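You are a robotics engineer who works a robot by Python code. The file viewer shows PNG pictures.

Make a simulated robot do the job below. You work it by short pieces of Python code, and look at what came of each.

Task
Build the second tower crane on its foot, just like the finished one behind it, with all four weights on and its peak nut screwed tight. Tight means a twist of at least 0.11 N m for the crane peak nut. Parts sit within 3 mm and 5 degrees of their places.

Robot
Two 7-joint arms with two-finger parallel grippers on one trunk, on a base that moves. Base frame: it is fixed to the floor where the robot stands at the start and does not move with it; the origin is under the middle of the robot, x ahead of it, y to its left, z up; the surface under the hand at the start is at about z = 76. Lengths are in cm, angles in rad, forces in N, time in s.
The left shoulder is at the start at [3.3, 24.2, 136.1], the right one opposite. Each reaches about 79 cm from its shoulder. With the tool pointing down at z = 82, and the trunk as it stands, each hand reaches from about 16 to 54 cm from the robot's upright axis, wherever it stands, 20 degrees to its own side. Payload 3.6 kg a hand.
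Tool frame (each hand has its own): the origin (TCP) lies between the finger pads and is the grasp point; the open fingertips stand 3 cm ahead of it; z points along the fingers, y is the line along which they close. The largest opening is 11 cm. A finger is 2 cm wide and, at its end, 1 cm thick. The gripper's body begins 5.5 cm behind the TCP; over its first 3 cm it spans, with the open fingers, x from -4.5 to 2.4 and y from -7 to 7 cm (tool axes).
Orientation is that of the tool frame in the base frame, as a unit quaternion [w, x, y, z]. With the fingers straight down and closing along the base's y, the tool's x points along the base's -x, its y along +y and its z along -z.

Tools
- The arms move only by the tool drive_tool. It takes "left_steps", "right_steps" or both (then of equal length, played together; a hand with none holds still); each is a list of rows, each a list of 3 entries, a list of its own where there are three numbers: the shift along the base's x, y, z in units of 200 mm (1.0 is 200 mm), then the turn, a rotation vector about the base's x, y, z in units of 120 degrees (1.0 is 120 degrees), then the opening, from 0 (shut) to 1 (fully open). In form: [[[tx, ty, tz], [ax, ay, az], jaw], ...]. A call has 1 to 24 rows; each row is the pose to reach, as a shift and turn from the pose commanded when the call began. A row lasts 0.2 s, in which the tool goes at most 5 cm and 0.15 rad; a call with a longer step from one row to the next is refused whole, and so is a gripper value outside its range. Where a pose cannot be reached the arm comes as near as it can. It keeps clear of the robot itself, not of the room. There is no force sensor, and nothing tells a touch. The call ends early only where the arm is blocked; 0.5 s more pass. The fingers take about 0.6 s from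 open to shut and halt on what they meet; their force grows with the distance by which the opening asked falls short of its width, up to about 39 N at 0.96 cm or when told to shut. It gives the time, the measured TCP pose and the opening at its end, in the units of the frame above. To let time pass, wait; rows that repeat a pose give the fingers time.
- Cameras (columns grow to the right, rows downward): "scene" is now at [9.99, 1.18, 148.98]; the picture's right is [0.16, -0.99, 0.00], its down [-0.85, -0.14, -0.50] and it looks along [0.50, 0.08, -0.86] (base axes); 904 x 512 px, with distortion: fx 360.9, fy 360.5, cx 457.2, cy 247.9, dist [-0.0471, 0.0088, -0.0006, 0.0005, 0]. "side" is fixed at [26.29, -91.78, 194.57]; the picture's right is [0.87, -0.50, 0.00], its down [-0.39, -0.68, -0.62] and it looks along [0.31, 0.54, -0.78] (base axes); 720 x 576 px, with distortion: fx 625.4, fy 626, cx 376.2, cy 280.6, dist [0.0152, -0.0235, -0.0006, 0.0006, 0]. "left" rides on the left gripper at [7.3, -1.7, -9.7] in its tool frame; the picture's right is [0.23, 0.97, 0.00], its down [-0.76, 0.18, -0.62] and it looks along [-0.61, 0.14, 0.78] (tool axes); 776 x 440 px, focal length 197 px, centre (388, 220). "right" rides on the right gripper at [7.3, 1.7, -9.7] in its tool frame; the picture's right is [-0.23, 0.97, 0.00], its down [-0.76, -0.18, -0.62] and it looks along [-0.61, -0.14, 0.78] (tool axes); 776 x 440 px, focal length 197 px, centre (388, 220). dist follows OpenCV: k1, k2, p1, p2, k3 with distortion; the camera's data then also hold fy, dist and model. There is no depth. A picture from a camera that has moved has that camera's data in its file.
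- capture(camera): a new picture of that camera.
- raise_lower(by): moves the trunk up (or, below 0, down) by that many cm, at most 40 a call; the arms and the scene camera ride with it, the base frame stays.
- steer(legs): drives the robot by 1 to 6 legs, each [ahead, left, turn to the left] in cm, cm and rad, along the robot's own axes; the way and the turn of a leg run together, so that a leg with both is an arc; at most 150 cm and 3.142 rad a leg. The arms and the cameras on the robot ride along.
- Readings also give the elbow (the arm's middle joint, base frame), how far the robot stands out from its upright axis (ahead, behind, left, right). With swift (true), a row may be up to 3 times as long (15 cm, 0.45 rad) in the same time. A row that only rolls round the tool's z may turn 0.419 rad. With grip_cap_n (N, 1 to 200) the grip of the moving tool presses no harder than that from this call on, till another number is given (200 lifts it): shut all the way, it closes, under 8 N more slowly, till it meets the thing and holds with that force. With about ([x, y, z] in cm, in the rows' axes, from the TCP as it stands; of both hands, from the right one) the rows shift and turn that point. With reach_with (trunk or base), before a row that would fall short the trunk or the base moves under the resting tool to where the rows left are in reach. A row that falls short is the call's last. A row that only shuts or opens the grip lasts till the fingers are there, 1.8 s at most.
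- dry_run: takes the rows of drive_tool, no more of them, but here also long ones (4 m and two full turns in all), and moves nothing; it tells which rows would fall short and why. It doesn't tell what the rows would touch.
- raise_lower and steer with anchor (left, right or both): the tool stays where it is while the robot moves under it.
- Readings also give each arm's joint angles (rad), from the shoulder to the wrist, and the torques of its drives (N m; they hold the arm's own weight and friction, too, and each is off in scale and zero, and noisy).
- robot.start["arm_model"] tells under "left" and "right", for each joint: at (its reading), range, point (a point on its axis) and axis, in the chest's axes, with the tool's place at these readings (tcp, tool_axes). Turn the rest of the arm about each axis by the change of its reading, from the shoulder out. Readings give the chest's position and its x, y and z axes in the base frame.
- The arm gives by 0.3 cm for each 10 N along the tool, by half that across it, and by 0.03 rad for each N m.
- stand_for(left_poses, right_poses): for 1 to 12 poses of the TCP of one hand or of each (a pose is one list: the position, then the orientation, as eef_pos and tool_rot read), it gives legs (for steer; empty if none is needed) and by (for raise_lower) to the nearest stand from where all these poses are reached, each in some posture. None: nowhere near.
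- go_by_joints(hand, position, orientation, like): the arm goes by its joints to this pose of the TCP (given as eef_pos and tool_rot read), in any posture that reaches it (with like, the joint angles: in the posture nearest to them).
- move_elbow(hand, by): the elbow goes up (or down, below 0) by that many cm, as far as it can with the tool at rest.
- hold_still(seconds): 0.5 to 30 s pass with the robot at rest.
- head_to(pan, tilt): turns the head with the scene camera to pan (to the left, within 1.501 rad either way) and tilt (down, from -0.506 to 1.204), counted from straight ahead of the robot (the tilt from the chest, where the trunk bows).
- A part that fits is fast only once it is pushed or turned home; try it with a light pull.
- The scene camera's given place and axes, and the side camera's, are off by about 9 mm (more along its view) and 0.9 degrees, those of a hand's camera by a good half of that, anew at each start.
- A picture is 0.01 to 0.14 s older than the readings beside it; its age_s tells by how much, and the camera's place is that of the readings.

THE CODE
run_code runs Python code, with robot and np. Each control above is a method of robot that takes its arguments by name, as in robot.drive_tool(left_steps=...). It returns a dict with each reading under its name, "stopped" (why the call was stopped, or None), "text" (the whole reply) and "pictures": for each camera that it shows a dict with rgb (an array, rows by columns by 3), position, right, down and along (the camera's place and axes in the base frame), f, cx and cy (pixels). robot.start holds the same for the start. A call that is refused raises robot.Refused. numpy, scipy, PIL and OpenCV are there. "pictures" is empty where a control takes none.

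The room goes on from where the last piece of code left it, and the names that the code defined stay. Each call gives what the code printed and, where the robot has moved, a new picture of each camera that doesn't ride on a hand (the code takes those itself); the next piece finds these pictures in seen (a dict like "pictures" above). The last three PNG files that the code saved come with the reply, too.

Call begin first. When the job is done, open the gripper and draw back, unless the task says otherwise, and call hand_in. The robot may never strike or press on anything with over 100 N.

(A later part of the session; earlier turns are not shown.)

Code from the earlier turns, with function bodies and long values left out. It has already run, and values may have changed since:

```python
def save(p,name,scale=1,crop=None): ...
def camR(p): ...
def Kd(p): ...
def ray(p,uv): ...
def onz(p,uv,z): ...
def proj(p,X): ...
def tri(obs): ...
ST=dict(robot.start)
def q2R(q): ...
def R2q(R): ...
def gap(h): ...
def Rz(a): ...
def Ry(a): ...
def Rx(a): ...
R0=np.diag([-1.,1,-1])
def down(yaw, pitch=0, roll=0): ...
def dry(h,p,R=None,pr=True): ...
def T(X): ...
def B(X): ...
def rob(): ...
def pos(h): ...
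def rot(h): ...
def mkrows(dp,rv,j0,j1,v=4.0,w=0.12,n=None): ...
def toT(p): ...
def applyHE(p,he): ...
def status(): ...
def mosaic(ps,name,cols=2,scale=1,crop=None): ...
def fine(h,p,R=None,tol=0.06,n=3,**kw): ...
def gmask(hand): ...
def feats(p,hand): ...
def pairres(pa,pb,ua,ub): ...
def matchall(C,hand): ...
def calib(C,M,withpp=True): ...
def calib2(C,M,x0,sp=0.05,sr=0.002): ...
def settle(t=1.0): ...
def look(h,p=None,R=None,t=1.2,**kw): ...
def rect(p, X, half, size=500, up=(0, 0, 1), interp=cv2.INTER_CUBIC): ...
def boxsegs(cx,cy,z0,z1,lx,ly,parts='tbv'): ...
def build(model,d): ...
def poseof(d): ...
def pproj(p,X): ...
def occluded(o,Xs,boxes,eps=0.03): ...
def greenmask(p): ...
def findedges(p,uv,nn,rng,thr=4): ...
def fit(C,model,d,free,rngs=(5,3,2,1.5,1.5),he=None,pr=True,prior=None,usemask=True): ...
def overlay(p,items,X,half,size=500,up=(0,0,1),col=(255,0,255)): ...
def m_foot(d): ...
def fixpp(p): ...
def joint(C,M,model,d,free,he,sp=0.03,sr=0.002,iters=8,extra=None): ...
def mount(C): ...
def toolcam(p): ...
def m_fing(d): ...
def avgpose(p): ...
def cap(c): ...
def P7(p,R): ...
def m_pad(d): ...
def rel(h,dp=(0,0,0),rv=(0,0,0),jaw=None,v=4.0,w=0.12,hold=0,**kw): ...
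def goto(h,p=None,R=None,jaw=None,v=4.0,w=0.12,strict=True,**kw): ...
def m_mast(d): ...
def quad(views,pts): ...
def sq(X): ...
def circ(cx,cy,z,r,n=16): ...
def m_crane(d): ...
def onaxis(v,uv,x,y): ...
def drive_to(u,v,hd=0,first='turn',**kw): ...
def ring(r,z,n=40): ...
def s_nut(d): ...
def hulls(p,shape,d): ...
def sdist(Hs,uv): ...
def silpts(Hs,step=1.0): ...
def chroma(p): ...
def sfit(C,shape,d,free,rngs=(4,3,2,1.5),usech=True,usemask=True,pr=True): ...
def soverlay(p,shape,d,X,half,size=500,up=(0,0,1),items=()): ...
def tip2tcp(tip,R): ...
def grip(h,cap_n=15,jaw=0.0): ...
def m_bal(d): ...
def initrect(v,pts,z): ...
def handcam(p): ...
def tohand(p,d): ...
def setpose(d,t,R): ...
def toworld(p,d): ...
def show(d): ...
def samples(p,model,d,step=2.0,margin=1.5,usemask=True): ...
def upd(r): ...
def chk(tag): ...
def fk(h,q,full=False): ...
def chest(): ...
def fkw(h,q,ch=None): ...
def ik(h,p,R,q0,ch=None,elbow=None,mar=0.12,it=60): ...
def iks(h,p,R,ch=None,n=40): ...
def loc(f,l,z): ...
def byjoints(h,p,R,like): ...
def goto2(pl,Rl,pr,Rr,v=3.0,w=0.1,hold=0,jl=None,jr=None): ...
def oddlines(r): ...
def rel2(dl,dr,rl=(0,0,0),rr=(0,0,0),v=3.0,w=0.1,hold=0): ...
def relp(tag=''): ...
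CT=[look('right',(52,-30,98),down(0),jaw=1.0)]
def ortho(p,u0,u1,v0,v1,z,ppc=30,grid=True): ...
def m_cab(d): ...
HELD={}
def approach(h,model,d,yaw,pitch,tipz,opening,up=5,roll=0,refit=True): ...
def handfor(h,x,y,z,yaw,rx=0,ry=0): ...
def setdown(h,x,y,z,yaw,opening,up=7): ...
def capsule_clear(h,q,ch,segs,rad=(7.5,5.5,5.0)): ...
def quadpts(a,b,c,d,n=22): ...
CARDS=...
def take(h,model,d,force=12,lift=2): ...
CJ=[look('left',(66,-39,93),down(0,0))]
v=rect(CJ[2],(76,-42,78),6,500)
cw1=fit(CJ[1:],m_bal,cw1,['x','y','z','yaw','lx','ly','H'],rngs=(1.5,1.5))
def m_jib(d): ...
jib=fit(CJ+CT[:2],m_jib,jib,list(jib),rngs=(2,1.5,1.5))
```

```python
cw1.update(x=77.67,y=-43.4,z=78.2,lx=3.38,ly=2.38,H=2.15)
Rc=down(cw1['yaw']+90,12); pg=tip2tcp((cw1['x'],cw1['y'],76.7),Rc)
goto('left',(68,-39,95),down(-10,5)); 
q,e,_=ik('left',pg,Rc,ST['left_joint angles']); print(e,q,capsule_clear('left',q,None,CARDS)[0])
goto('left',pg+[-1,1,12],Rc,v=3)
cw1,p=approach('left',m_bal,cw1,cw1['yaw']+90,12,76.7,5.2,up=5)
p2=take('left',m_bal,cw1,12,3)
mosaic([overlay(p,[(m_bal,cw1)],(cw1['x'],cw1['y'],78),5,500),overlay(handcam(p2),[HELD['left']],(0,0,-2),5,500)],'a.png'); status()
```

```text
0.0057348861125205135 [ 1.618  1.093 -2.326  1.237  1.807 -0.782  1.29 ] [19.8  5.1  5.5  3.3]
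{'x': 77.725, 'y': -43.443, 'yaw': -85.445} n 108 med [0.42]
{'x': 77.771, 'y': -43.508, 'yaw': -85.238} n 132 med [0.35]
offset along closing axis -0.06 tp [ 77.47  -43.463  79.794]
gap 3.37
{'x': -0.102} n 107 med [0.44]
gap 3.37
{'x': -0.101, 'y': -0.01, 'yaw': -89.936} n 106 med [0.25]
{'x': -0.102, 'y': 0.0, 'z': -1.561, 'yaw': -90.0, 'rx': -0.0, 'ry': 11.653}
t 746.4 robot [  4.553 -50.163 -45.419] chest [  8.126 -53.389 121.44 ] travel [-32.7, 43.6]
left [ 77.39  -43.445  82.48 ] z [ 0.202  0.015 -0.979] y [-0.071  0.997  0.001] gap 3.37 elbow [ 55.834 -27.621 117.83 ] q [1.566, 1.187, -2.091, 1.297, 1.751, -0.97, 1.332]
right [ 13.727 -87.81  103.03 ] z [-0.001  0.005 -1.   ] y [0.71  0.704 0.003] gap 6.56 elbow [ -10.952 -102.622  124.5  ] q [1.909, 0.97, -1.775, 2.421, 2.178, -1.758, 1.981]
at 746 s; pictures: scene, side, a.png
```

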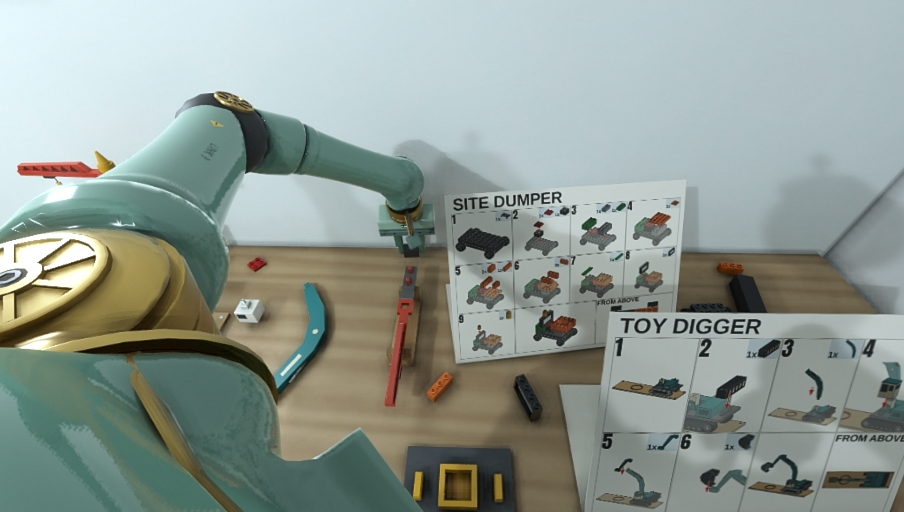

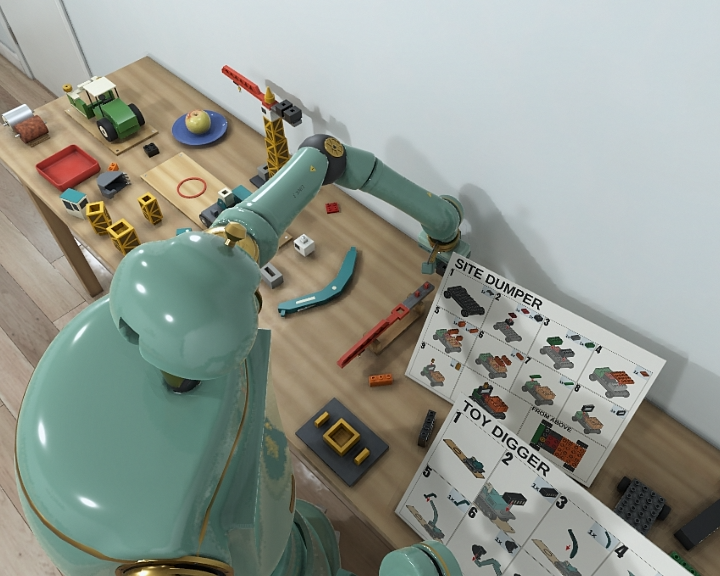

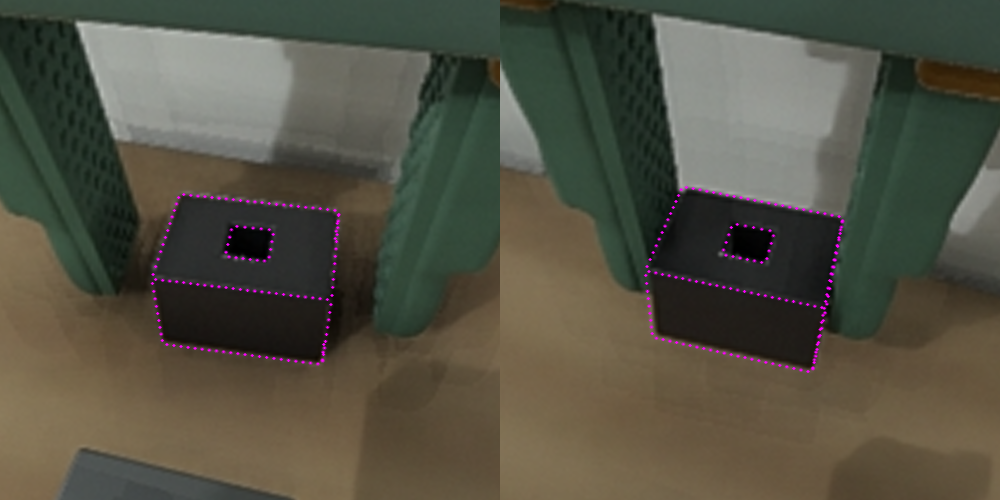

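```python
goto('left',(75,-38,89),None,v=2); goto('left',(62,-36,92),down(-5,12),v=2.5); print(gap('left'))
upd(robot.raise_lower(by=10,anchor='left')); status()
drive_to(-3,-40,-20,first='move'); print(gap('left'),pos('left'))
drive_to(-4,-17,0,first='move'); print(gap('left'),pos('left'))
status()
```

```text
3.37
t 752.1 robot [  4.553 -50.163 -45.419] chest [  6.318 -51.675 131.25 ] travel [-42.7, 33.6]
left [ 61.989 -35.913  91.98 ] z [ 0.205 -0.017 -0.979] y [0.085 0.996 0.   ] gap 3.37 elbow [ 48.669 -15.999 129.25 ] q [1.587, 1.569, -2.262, 1.929, 1.262, -0.967, 1.599]
right [ 13.638 -87.825 112.86 ] z [-0.001  0.005 -1.   ] y [0.71  0.704 0.003] gap 6.56 elbow [ -11.513 -100.934  136.56 ] q [1.927, 0.93, -1.883, 2.332, 2.162, -1.674, 1.876]
robot at [ -2.758 -39.907 -19.693]
3.37 [42.934 -2.879 91.98 ]
robot at [ -3.752 -16.787  -0.556]
3.37 [26.652 33.271 92.01 ]
t 758.1 robot [ -3.752 -16.787  -0.556] chest [ -1.894 -17.072 131.36 ] travel [-42.7, 33.6]
left [26.652 33.271 92.01 ] z [ 0.158  0.132 -0.979] y [-0.643  0.766 -0.001] gap 3.37 elbow [  2.669  38.282 129.39 ] q [1.588, 1.571, -2.26, 1.93, 1.264, -0.969, 1.597]
right [ 28.73 -37.54 112.81] z [-0.005  0.005 -1.   ] y [0.012 1.    0.005] gap 6.56 elbow [ 20.168 -64.997 136.63 ] q [1.93, 0.93, -1.881, 2.332, 2.166, -1.676, 1.876]
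at 758 s; pictures: scene, side
```

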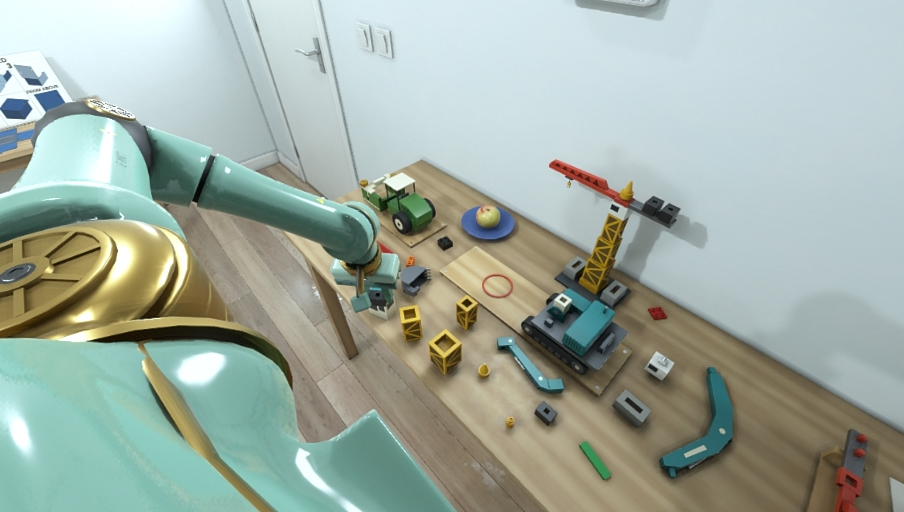

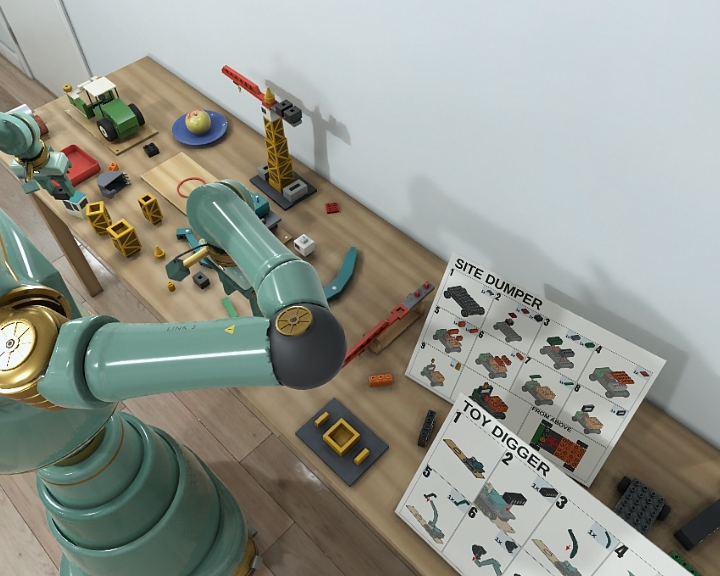

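```python
pp,RR=handfor('left',36.5,5.3,78.2,-90)
goto('left',(36,22,94),down(20,12),v=2.5); goto('left',pp+[0,0,10],RR,v=2.5); status()
goto('left',pp+[0,0,3],RR,v=2)
cw1,q=setdown('left',36.5,5.3,78.2,-90,5.2,up=7)
save(q,'a.png',1.5)
goto('left',(34,6,108),down(0)); upd(robot.head_to(pan=0,tilt=0.95))
```

```text
t 761.8 robot [ -3.749 -16.777  -0.556] chest [ -1.835 -17.017 131.16 ] travel [-42.7, 33.6]
left [36.146  5.597 89.94 ] z [ 0.205 -0.001 -0.979] y [0.006 1.    0.   ] gap 3.37 elbow [ 22.894  27.613 124.28 ] q [1.401, 0.812, -2.066, 1.925, 1.215, -1.15, 1.721]
right [ 28.739 -37.543 112.87 ] z [-0.005  0.005 -1.   ] y [0.012 1.    0.005] gap 6.56 elbow [ 20.11  -64.811 136.52 ] q [1.934, 0.93, -1.881, 2.332, 2.171, -1.677, 1.878]
gap 3.37 [ 0.037 -0.019  0.   ]
{'x': 36.512, 'y': 5.21, 'yaw': -91.233} n 107 med [0.31]
at 773 s; pictures: scene, side, a.png
```

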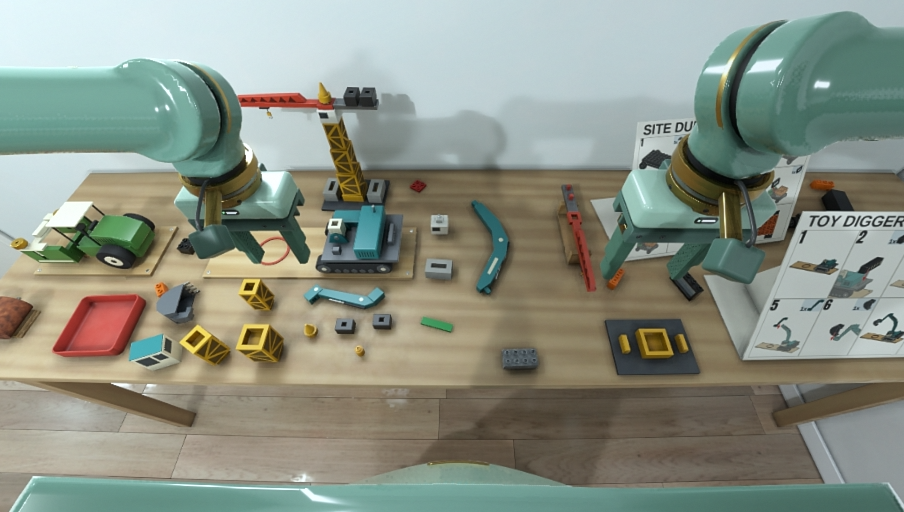

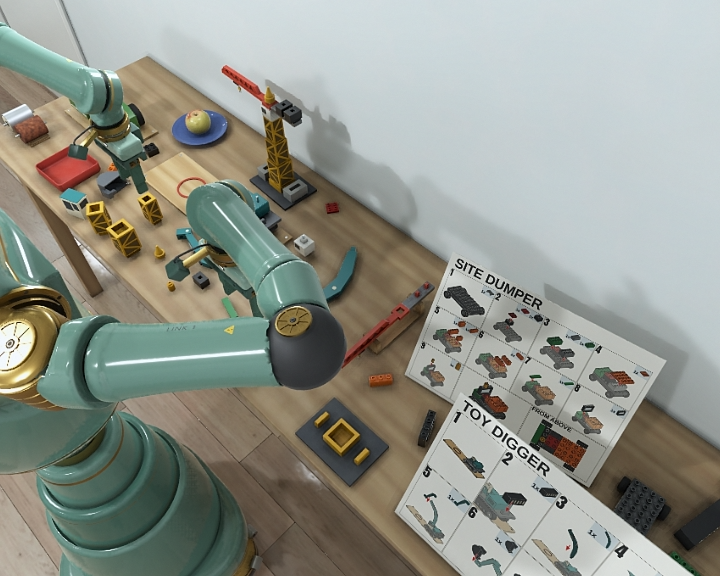

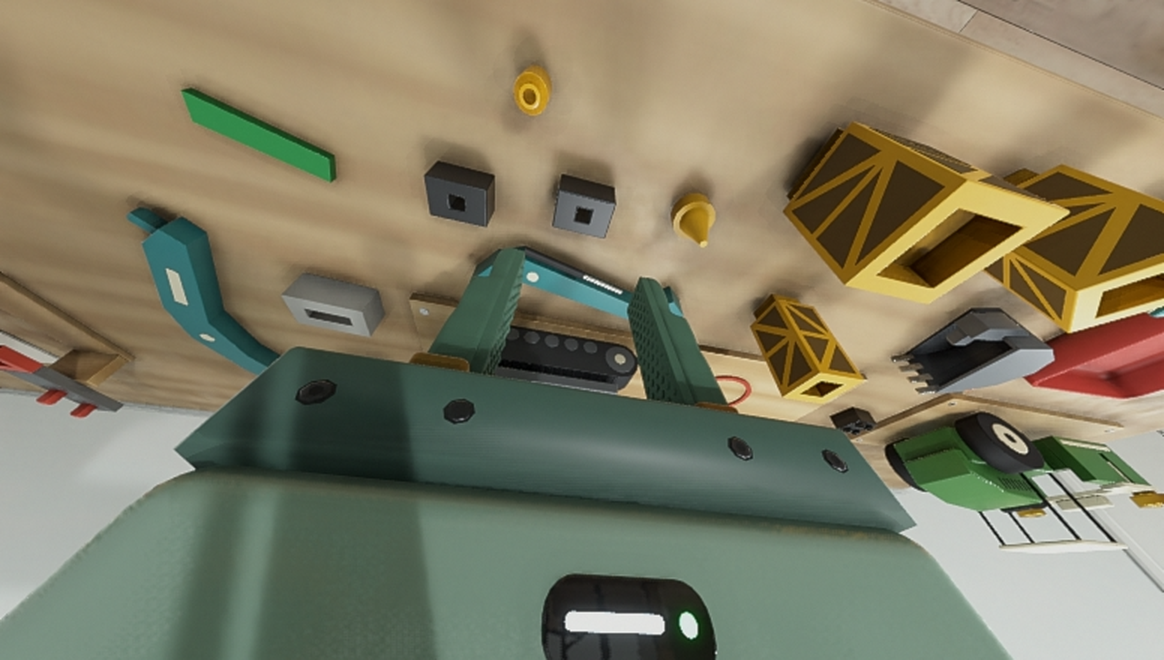

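```python
drive_to(-13,-27,0)
upd(robot.raise_lower(by=-4,anchor='both'))
Rj=down(jib['yaw']+0,-60)   # heading 180, leaning so that the fingers point to +u, camera on top
print(Rj)
t,R=poseof(jib); cross=t+R@np.array([jib['L']-2.0,0,-0.5]); pj=cross-0.3*Rj[:,2]; print(pj)
for p in (pj,pj+[-6,0,8]):
    for m,q,el in iks('right',p,Rj,n=25)[:3]: print(round(m,2),q,el)
goto('right',(28,-46,106),down(60)); goto('right',(28,-46,104),down(150)); goto('right',(30,-44,100),down(180,-25)); status()
r=dry('right',pj+[-6,0,8],Rj)
```

```text
robot at [-13.028 -27.461  -0.384]
[[ 0.5   -0.006  0.866]
 [-0.003 -1.    -0.005]
 [ 0.866  0.    -0.5  ]]
[ 44.248 -43.944  80.762]
0.72 [ 0.502  0.321 -0.906  1.232 -0.312 -0.773 -1.615] [  5.496 -59.352 100.277]
0.43 [ 0.546  0.351 -0.999  1.232  2.433  0.805  1.194] [  6.399 -60.121 101.003]
0.42 [ 0.598  0.378 -1.1    1.232  2.441  0.838  1.266] [  7.408 -60.822 101.845]
0.75 [ 0.401  0.509 -0.907  1.767 -0.053 -1.15  -1.647] [  2.059 -64.86  100.867]
0.75 [ 0.241  0.362 -0.654  1.768 -0.1   -1.052 -1.933] [ -1.5   -61.042  98.176]
0.55 [ 0.114  0.15  -0.4    1.768 -0.117 -0.935 -2.295] [ -4.793 -55.156  96.313]
t 783.4 robot [-13.    -27.438  -0.384] chest [-10.239 -27.404 127.36 ] travel [-38.6, 37.7]
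left [ 25.009  -4.321 107.98 ] z [-0.003 -0.004 -1.   ] y [ 0.002  1.    -0.004] gap 5.18 elbow [ 11.29   20.819 132.62 ] q [1.979, 0.965, -1.967, 2.176, 2.147, -1.628, 1.66]
right [ 29.946 -44.061  99.93 ] z [ 0.425  0.008 -0.905] y [ 0.005 -1.    -0.007] gap 6.56 elbow [ 13.071 -71.726 117.69 ] q [1.225, 0.792, -1.454, 2.192, 1.356, -1.806, -1.194]
every row is in reach
at 783 s; pictures: scene, side
```

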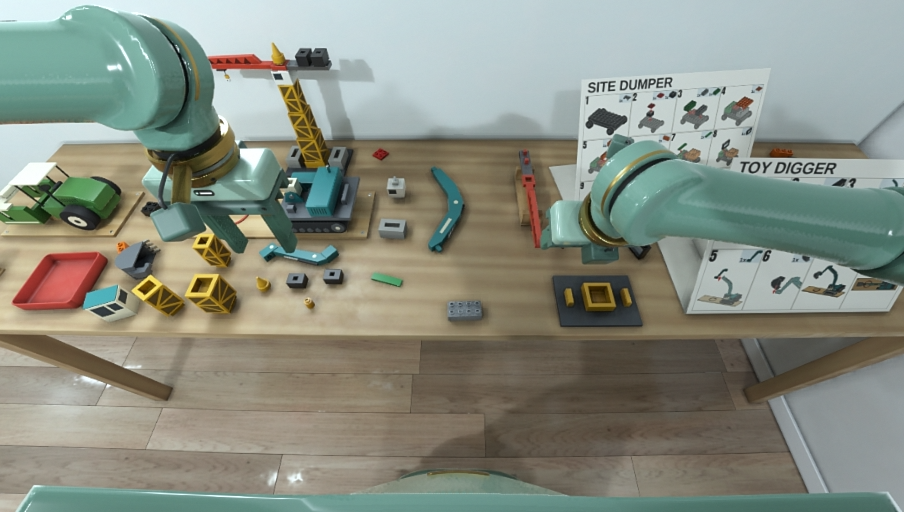

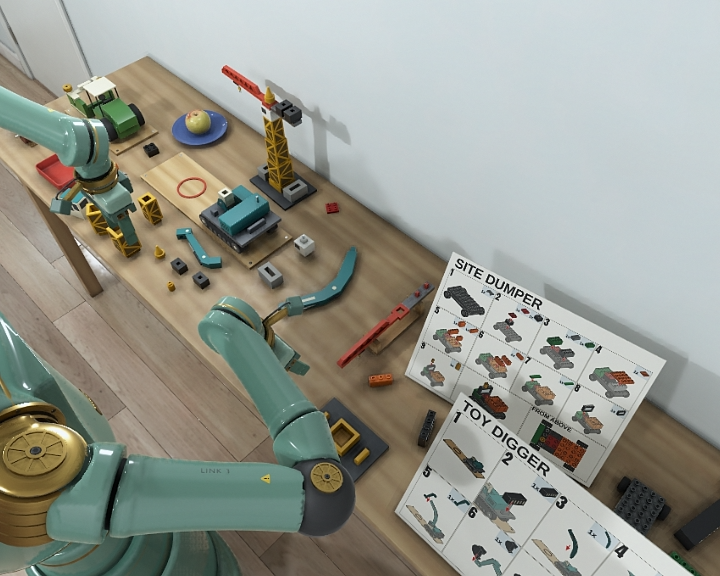

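```python
p=look('right',pj+[-6,0,8],Rj,jaw=0.36,v=2.5); status()
j2=fit([p],m_jib,jib,['x','y','yaw'],rngs=(3,2,1.5))
p1=look('right',pj-5*Rj[:,2],Rj,v=2)
j3=fit([p1],m_jib,jib,['x','y','yaw'],rngs=(3,2,1.5)); status()
pl_=cap('left')
mosaic([overlay(p1,[(m_jib,j3)],(50,-44,80),12,700),rect(pl_,(38,-44,81),16,700)],'a.png')
```

```text
t 786.4 robot [-13.    -27.438  -0.384] chest [-10.239 -27.404 127.36 ] travel [-38.6, 37.7]
left [ 25.009  -4.321 107.98 ] z [-0.003 -0.004 -1.   ] y [ 0.002  1.    -0.004] gap 5.18 elbow [ 11.29   20.819 132.62 ] q [1.979, 0.965, -1.967, 2.176, 2.147, -1.628, 1.66]
right [ 38.065 -43.981  88.73 ] z [ 0.865 -0.009 -0.501] y [-0.01  -1.     0.001] gap 4.19 elbow [ 10.77  -68.272 109.06 ] q [0.901, 0.654, -1.593, 1.772, 0.113, -1.342, -1.059]
{'x': 61.233, 'y': -44.104, 'yaw': 179.63} n 312 med [0.2]
{'x': 61.137, 'y': -44.108, 'yaw': 179.567} n 375 med [0.27]
t 788.8 robot [-13.    -27.438  -0.384] chest [-10.239 -27.404 127.36 ] travel [-38.6, 37.7]
left [ 25.009  -4.321 107.97 ] z [-0.003 -0.004 -1.   ] y [ 0.002  1.    -0.004] gap 5.18 elbow [ 11.29   20.819 132.62 ] q [1.979, 0.965, -1.967, 2.176, 2.147, -1.628, 1.66]
right [ 39.98  -43.907  83.28 ] z [ 0.865 -0.009 -0.501] y [-0.01  -1.     0.001] gap 4.01 elbow [ 11.121 -65.483 107.63 ] q [0.866, 0.55, -1.627, 1.513, -0.021, -1.18, -1.007]
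at 789 s; pictures: scene, side, a.png
```

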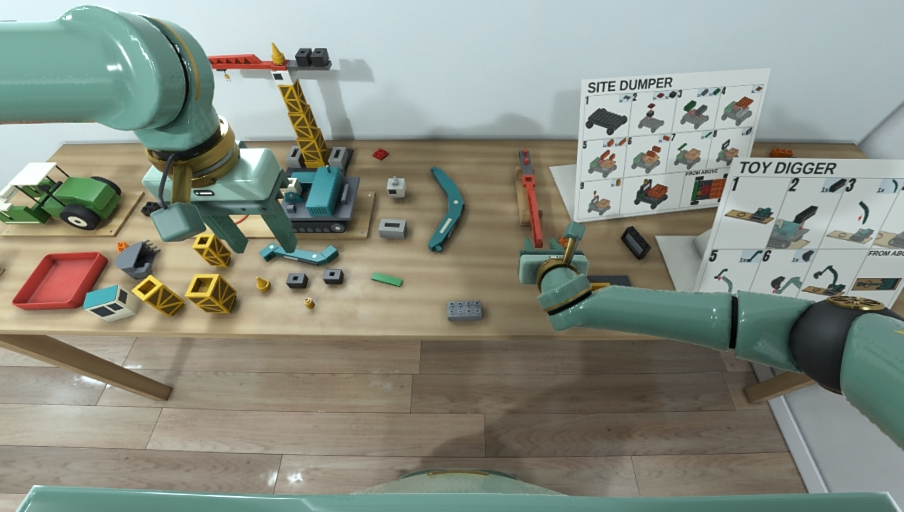

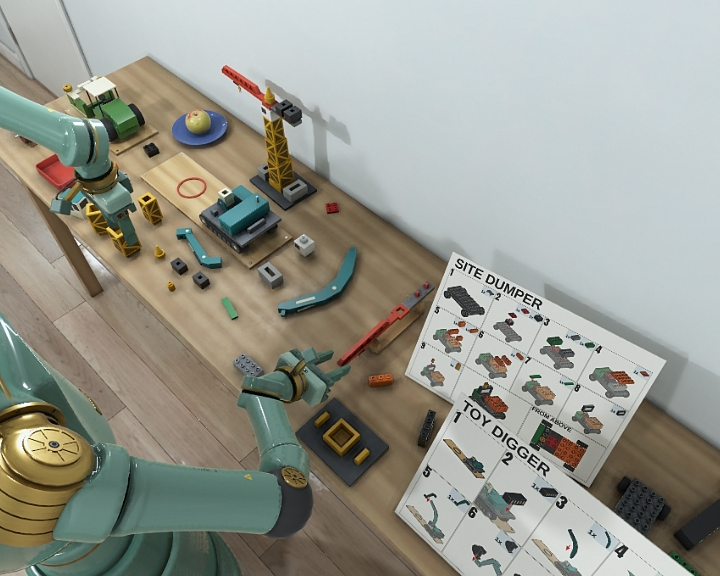

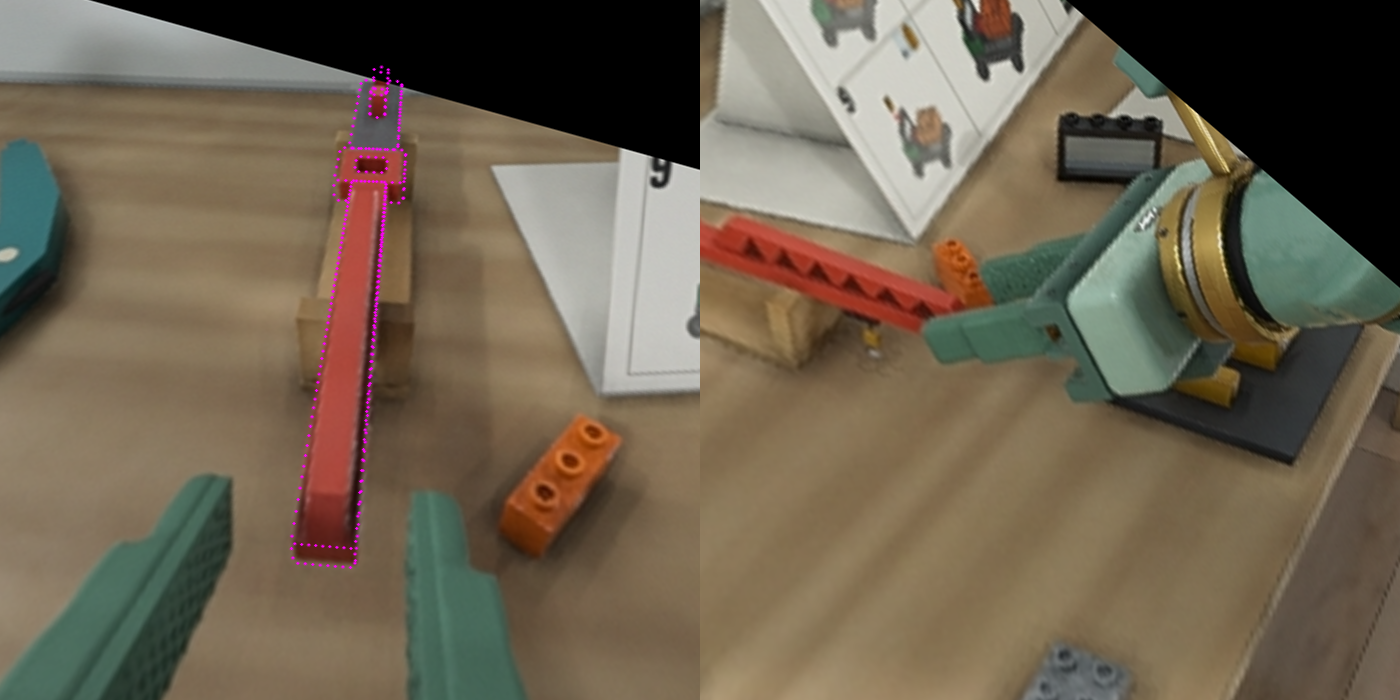

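```python
pj[1]-=0.05
p=look('right',pj,Rj,v=1); print(p['tp'],pj)
j3=fit([p],m_jib,jib,['x','y','yaw'],rngs=(3,2,1.5)); a=cap('left')
grip('right',30); p=cap('right')
j3=fit([p],m_jib,j3,['x','y','yaw'],rngs=(3,2,1.5)); hj=tohand(p,j3); show(hj)
JIBPICK=dict(tp=p['tp'],tR=p['tR'],jib=dict(j3),rob=rob())
rel('right',(0,0,3),v=1); settle(); p2=cap('right'); b=cap('left'); print(gap('right'))
fit([handcam(p2)],m_jib,hj,['x','y','z','yaw','ry'],rngs=(3,2,1.5))
HELD['right']=(m_jib,hj)
mosaic([rect(a,(44,-44,81),14,520),rect(b,(52,-44,81),20,520),overlay(p2,[(m_jib,toworld(p2,hj))],(50,-44,83),12,520)],'a.png',3)
```

```text
[ 44.299 -43.948  80.744] [ 44.248 -43.994  80.762]
{'x': 61.277, 'y': -44.129, 'yaw': 179.565} n 313 med [0.38]
gap 1.55
{'x': 61.348, 'y': -44.114, 'yaw': 179.635} n 306 med [0.42]
{'x': -8.77, 'y': 0.075, 'z': -14.63, 'yaw': -0.273, 'rx': -0.139, 'ry': -60.246}
1.55
{'x': -8.693, 'y': 0.067, 'z': -14.808, 'yaw': -0.309, 'ry': -59.35} n 303 med [0.29]
at 796 s; pictures: scene, side, a.png
```

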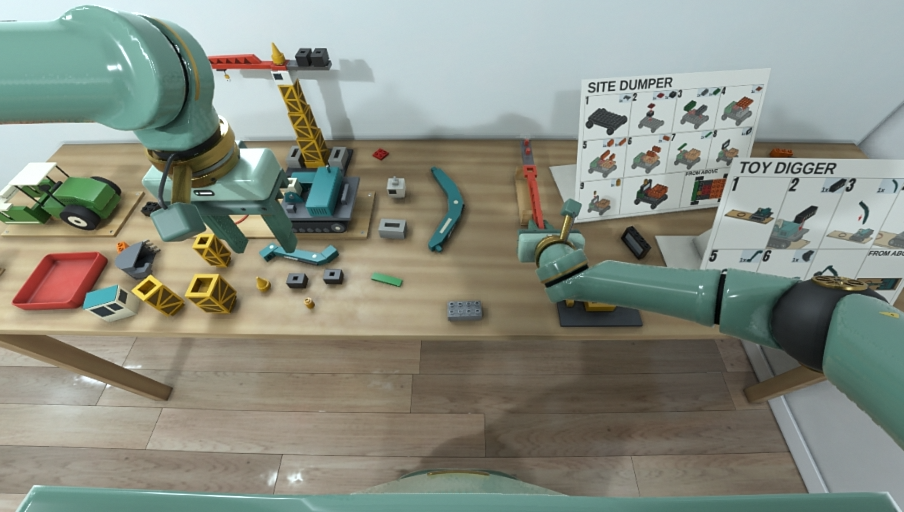

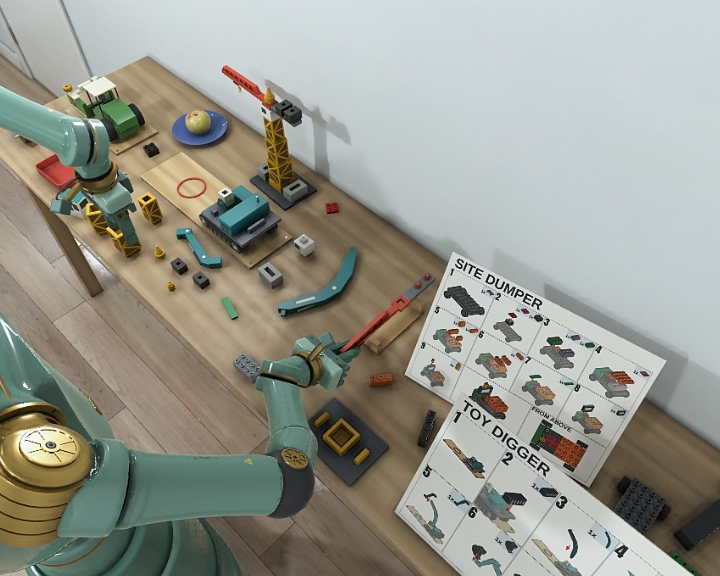

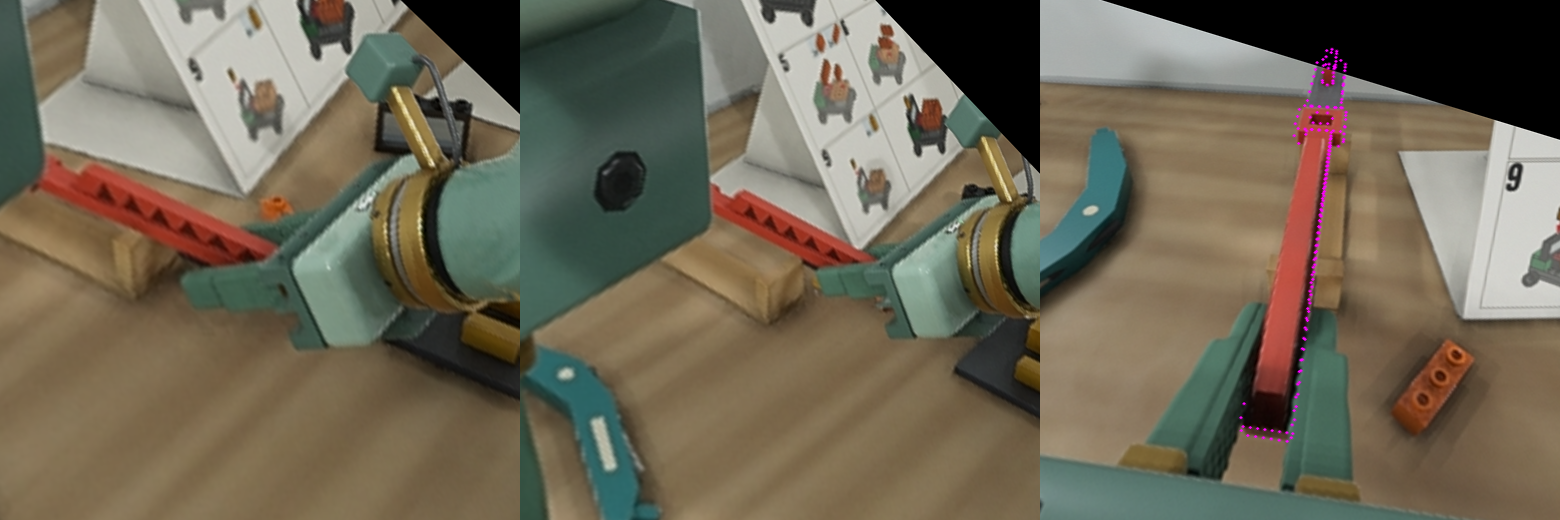

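```python
def tipR():
    t,R=poseof(HELD['right'][1]); return pos('right')+rot('right')@R0@(t+R@np.array([-jib['cl'],0,-0.5]))
goto('right',(40,-40,96),down(180,-55),v=2.5); print(tipR())
goto('right',(30,-42,114),down(180,-5),v=2.5); print(tipR(),gap('right'))
goto('right',(28,-44,114),down(90,0),v=2.5); print(tipR())
goto('right',(28,-48,114),down(0,10),v=2.5); print(tipR())
goto('right',(32,-52,116),down(0,30),v=2.5); print(tipR(),gap('right')); status()
yb=-26.7; Rb=down(180+yb,-60); print(Rb)
```

```text
[ 67.367 -40.049  93.23 ]
[ 45.431 -41.696  91.476] 1.55
[ 27.759 -57.698  90.211]
[ 18.788 -47.881  87.941]
[ 32.246 -52.012  88.91 ] 1.55
t 807.3 robot [-13.    -27.438  -0.384] chest [-10.174 -27.361 127.45 ] travel [-38.6, 37.7]
left [ 24.984  -4.303 107.94 ] z [-0.003 -0.006 -1.   ] y [-0.     1.    -0.006] gap 5.18 elbow [ 11.29   20.819 132.62 ] q [1.979, 0.965, -1.967, 2.176, 2.147, -1.628, 1.66]
right [ 32.071 -51.957 116.28 ] z [ 0.497 -0.005 -0.868] y [-0.001  1.    -0.007] gap 1.55 elbow [  8.179 -76.849 134.96 ] q [2.15, 1.021, -1.943, 2.239, 1.754, -1.517, 1.691]
[[ 0.447 -0.449  0.774]
 [-0.225 -0.893 -0.389]
 [ 0.866  0.    -0.5  ]]
at 807 s; pictures: scene, side
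```

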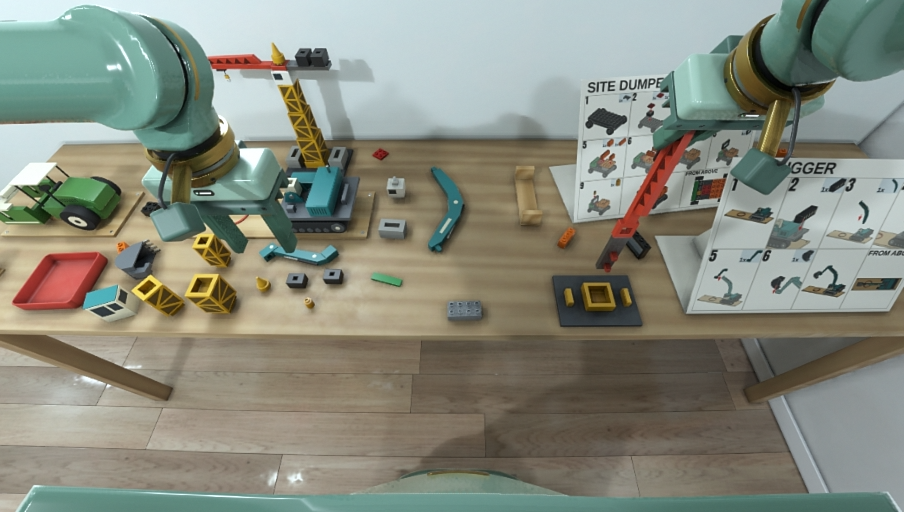

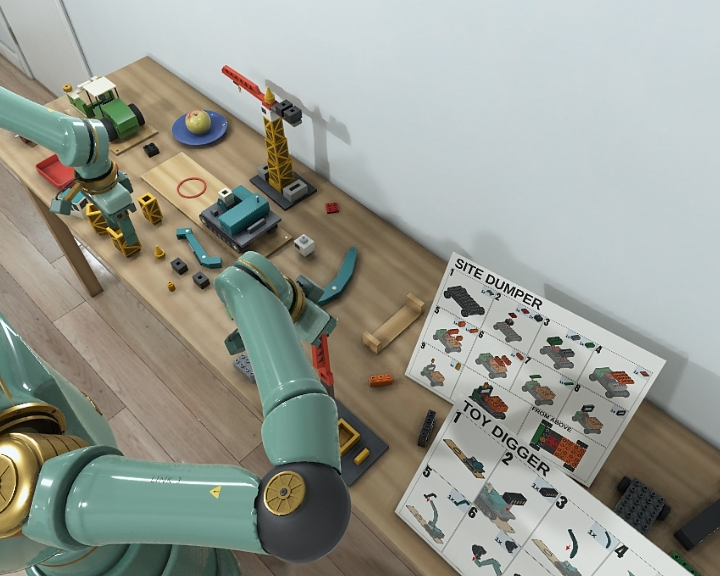

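```python
BV=np.array([(45.47,-21.13),(44.37,-21.93),(45.8,-24.07),(53.27,-27.97),(57.5,-28.73),(62.93,-27.07),(68.77,-23.1),(67.67,-21.37),(60.07,-25.1),(54.67,-25.43)])-[57,-25]
def m_boom(d):
    P=[(d[f'u{i}'],d[f'v{i}'],0) for i in range(10)]
    s=[[P[i],P[(i+1)%10]] for i in range(10)]
    a,b=np.array(P[6]),np.array(P[7]); m=(a+b)/2; e=(b-a)/np.linalg.norm(b-a); n=np.array([e[1],-e[0],0]); z=np.array([0,0,-0.9+d['pw']/2])
    c=[m-e*d['pw']/2+z+e*d['po'],m-e*d['pw']/2+n*d['pl']+z+e*d['po'],m+e*d['pw']/2+n*d['pl']+z+e*d['po'],m+e*d['pw']/2+z+e*d['po']]
    s+=[[tuple(c[i]),tuple(c[i+1])] for i in range(3)]
    return [],s
boom=dict(x=57,y=-25,z=77.8,yaw=0,pw=1.0,pl=1.4,po=0.0)
for i,(a,b) in enumerate(BV): boom[f'u{i}']=a; boom[f'v{i}']=b
goto('left',(32,-10,104),down(-80)); CBm=[look('left',(44,-18,98),down(-150,-20),jaw=0.44)]
cb=np.array([49.3,-24.42,77.2]); pb=tip2tcp(cb,Rb)
CBm.append(look('left',pb+[-3,1.5,9],Rb,v=2.5)); status()
def tealsafe(p):
    p['gm']=gmask(p['hand'])==0; return p
CB2=[tealsafe(dict(p)) for p in CBm+CT+[CJ[0]][:0]]
boom=fit(CB2,m_boom,boom,['x','y','z','yaw'],rngs=(2,1.5))
boom=fit(CB2,m_boom,boom,[k for k in boom if k not in('x','y','yaw')],rngs=(1.5,1.5),prior={k:0.15 for k in boom if k[0] in 'uvp'})
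mosaic([overlay(p,[(m_boom,boom)],(57,-25,78),14,760) for p in (CB2[0],CB2[1])],'a.png')
```

```text
t 817.8 robot [-13.    -27.438  -0.384] chest [-10.196 -27.365 127.4  ] travel [-38.6, 37.7]
left [ 43.798 -21.568  87.63 ] z [ 0.772 -0.392 -0.5  ] y [-0.451 -0.893  0.003] gap 4.86 elbow [ 17.21    7.893 112.17 ] q [1.14, 0.449, -1.826, 1.435, -0.054, -0.707, -1.241]
right [ 32.019 -52.056 116.21 ] z [ 0.496 -0.003 -0.868] y [-0.001  1.    -0.004] gap 1.55 elbow [  7.811 -76.82  135.32 ] q [2.15, 1.023, -1.944, 2.241, 1.754, -1.517, 1.689]
{'x': 56.953, 'y': -24.955, 'z': 77.855, 'yaw': -0.083} n 877 med [0.29 0.24 0.29 0.61 0.43]
{'z': 77.771, 'pw': 1.2, 'pl': 1.714, 'po': -0.027, 'u0': -11.57, 'v0': 3.899, 'u1': -12.658, 'v1': 3.104, 'u2': -11.101, 'v2': 0.972, 'u3': -3.64, 'v3': -3.039, 'u4': 0.559, 'v4': -3.813, 'u5': 6.161, 'v5': -2.068, 'u6': 11.879, 'v6': 1.914, 'u7': 10.604, 'v7': 3.669, 'u8': 2.931, 'v8': -0.188, 'u9': -2.249, 'v9': -0.508} n 932 med [0.12 0.14 0.22 0.29 0.37]
at 818 s; pictures: scene, side, a.png
```

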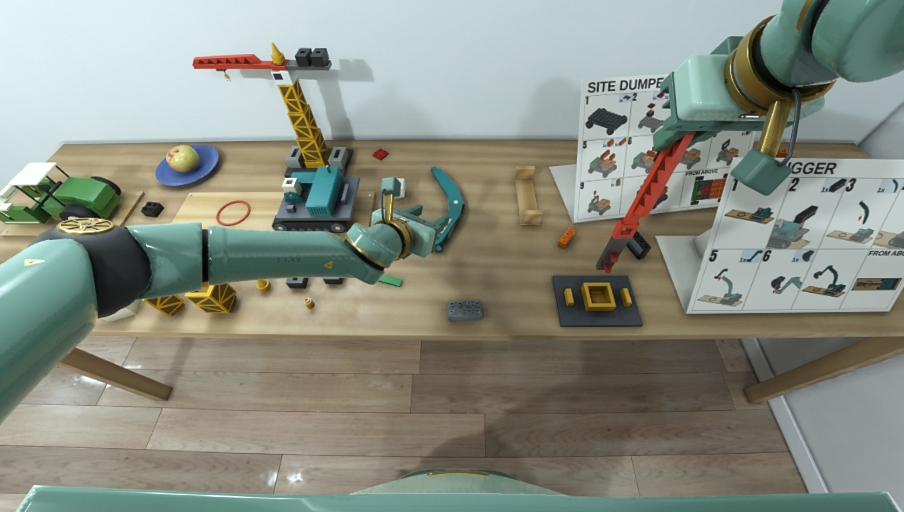

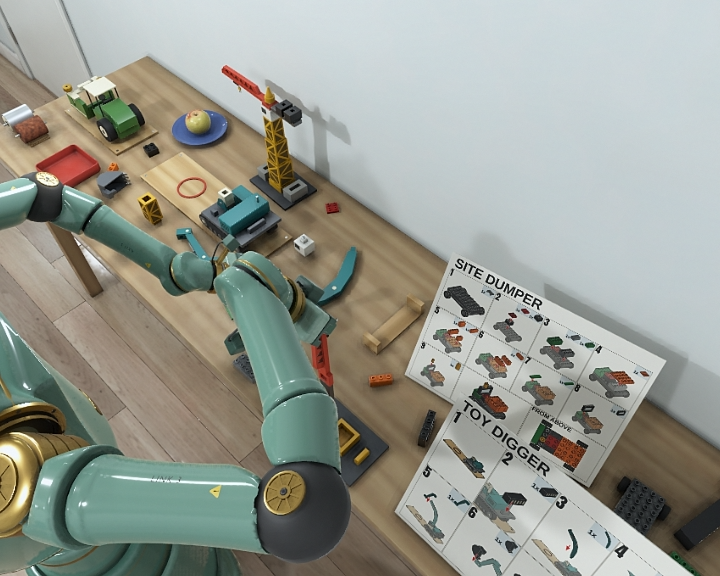

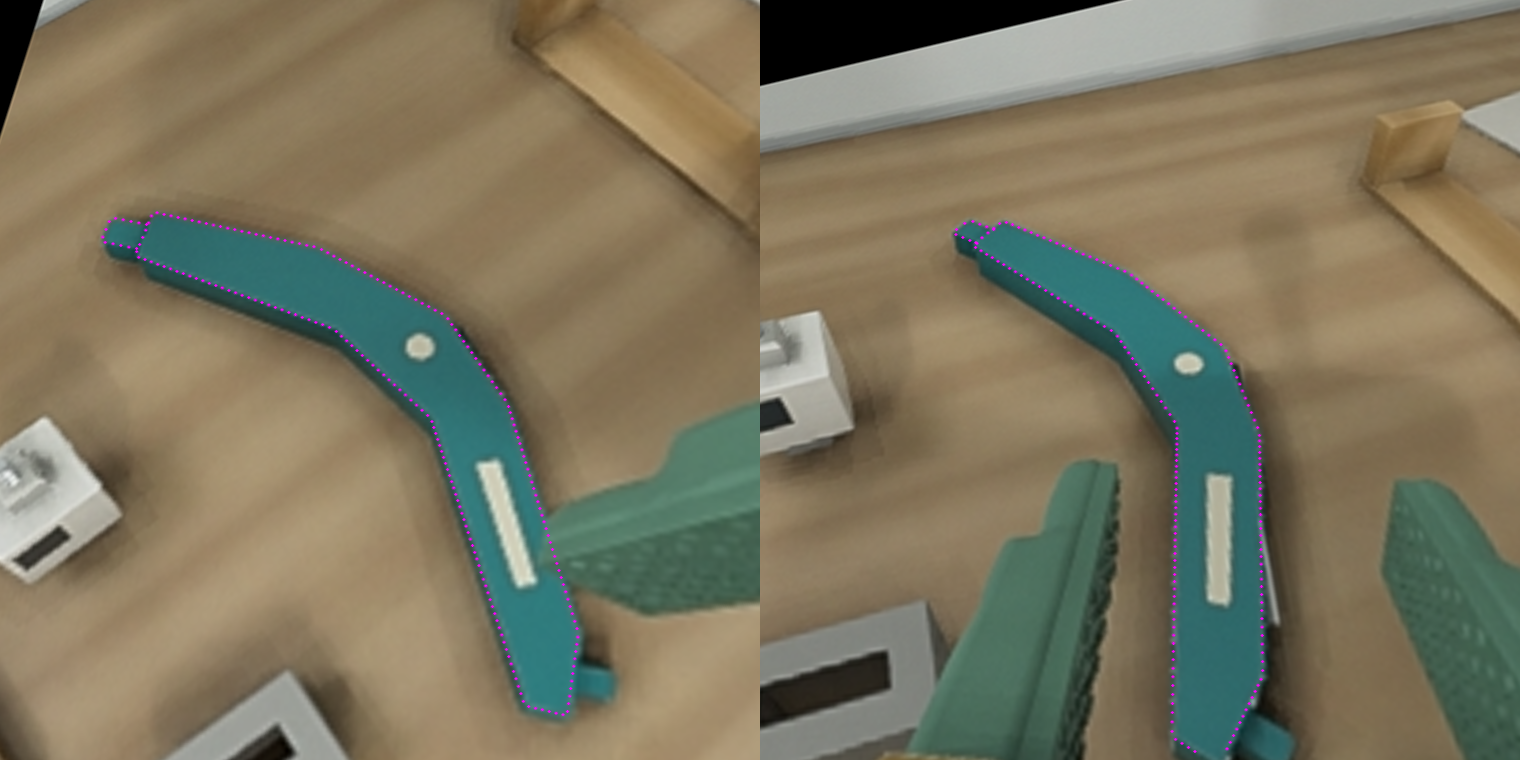

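```python
BOOM0=dict(boom)
Wb=build(m_boom,boom)[1][:,0]@poseof(boom)[1].T+poseof(boom)[0]
ei=Wb[9]-Wb[0]; eo=Wb[3]-Wb[2]; print(np.degrees(np.arctan2(ei[1],ei[0])),np.degrees(np.arctan2(eo[1],eo[0])))
vi=Wb[0,1]+ei[1]/ei[0]*(49.6-Wb[0,0]); vo=Wb[2,1]+eo[1]/eo[0]*(49.6-Wb[2,0]); print(vi,vo)
cb=np.array([49.6,(vi+vo)/2,77.2]); pb=tip2tcp(cb,Rb)
look('left',pb+[0,0,3],Rb,v=2)
p=look('left',pb,Rb,v=0.8); print(p['tp'],pb)
grip('left',200); p=tealsafe(cap('left'))
b2=fit([p],m_boom,boom,['x','y','yaw'],rngs=(3,2,1.5)); hbm=tohand(p,b2); show(hbm)
BOOMPICK=dict(tp=p['tp'],tR=p['tR'],boom=dict(b2),rob=rob())
rel('left',(0,0,3),v=1); settle(); p2=tealsafe(cap('left')); print(gap('left'))
fit([handcam(p2)],m_boom,hbm,['x','y','z','yaw','ry','rx'],rngs=(3,2,1.5))
HELD['left']=(m_boom,hbm)
mosaic([overlay(p,[(m_boom,b2)],(55,-25,78),12,700),overlay(p2,[(m_boom,toworld(p2,hbm))],(55,-25,81),12,700)],'a.png')
```

```text
-25.39127021462285 -28.34127832936245
-23.037923523325095 -25.987840235111488
[ 47.373 -23.423  78.713] [ 47.279 -23.346  78.7  ]
gap 2.97
{'x': 57.201, 'y': -25.265, 'yaw': -0.799} n 289 med [0.33]
{'x': -3.882, 'y': -3.05, 'z': -8.713, 'yaw': -154.122, 'rx': 0.399, 'ry': -60.074}
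2.97
{'x': -3.904, 'y': -3.063, 'z': -8.59, 'yaw': -154.076, 'ry': -60.586, 'rx': -0.647} n 295 med [0.12]
at 827 s; pictures: scene, side, a.png
```

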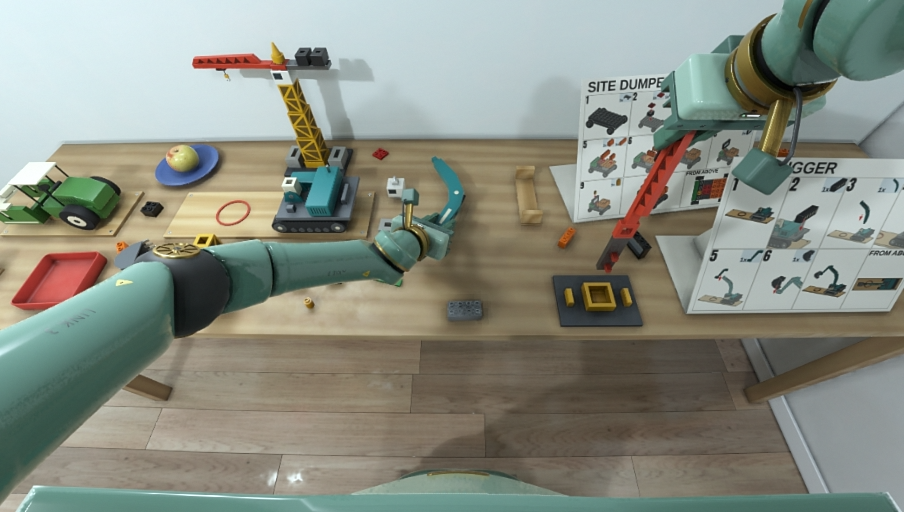

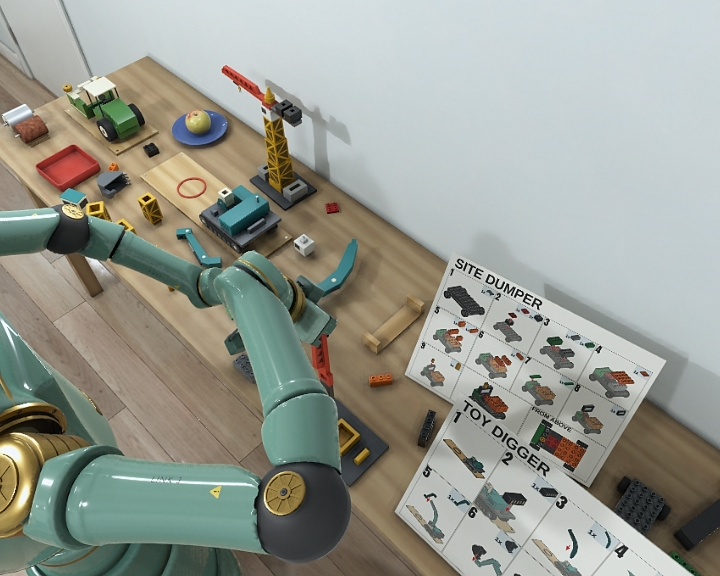

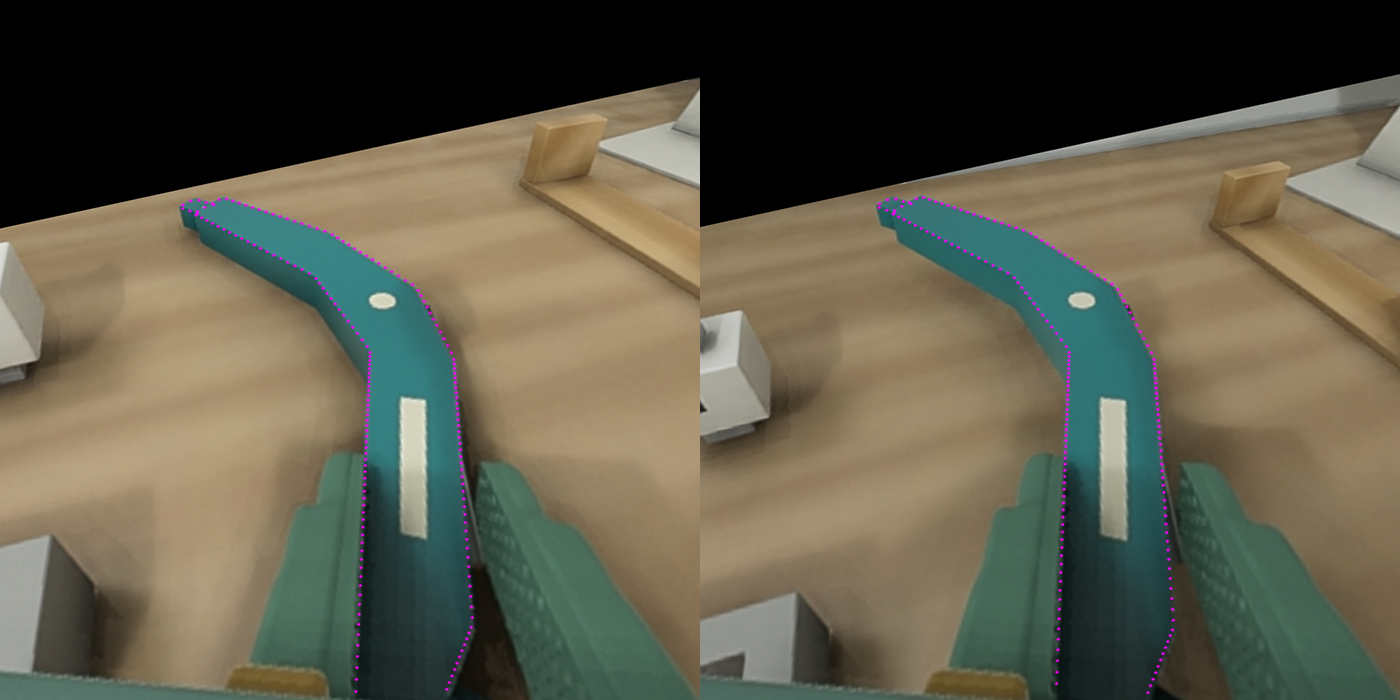

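```python
status()
print(HELD)
```

```text
t 827.0 robot [-13.    -27.438  -0.384] chest [-10.126 -27.407 127.23 ] travel [-38.6, 37.7]
left [ 47.2   -23.643  81.8  ] z [ 0.773 -0.39  -0.501] y [-0.454 -0.891 -0.006] gap 2.97 elbow [ 17.065   1.025 108.57 ] q [1.031, 0.232, -1.789, 0.988, -0.307, -0.485, -1.138]
right [ 32.019 -52.056 116.21 ] z [ 0.496 -0.003 -0.868] y [-0.001  1.    -0.004] gap 1.55 elbow [  8.026 -77.074 135.14 ] q [2.154, 1.023, -1.943, 2.241, 1.758, -1.518, 1.689]
{'right': (<function m_jib at 0x7f83593e1f80>, {'x': -8.770041529506768, 'y': 0.07541201614794171, 'z': -14.630039475228228, 'yaw': -0.2732399178327254, 't': 1.009647903609969, 'hub': 3.1513670985292634, 'cl': 10.31639509972088, 'cw': 2.3699773501306525, 'L': 18.863985129723385, 'bw': 1.5305609177274404, 'c1': 5.561940361806289, 'c2': 8.741773206532434, 'ph': 1.1699713108657988, 'pw': 0.783295689697588, 'hole': 1.4510909494995152, 'rx': -0.13886846693676835, 'ry': -60.245635044031125}), 'left': (<function m_boom at 0x7f835936fce0>, {'x': -3.8818334931358036, 'y': -3.050376632544314, 'z': -8.713275481181437, 'yaw': -154.1217228198475, 'pw': 1.199685538725031, 'pl': 1.7137860956793505, 'po': -0.027418678514211862, 'u0': -11.570269968666118, 'v0': 3.89932606437431, 'u1': -12.65801078935682, 'v1': 3.103896519412402, 'u2': -11.100507598857147, 'v2': 0.9716181775312034, 'u3': -3.639679070194295, 'v3': -3.038667580016938, 'u4': 0.559422302258262, 'v4': -3.8132617964071627, 'u5': 6.1614197288461865, 'v5': -2.0681061595362182, 'u6': 11.879284357976173, 'v6': 1.9144240084732052, 'u7': 10.603907591482242, 'v7': 3.668719028127013, 'u8': 2.930991698823074, 'v8': -0.1878345816800149, 'u9': -2.249217161933468, 'v9': -0.5084193103102045, 'rx': 0.39912558230345846, 'ry': -60.07381477780066})}
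at 827 s; pictures: none, as the robot has not moved
```

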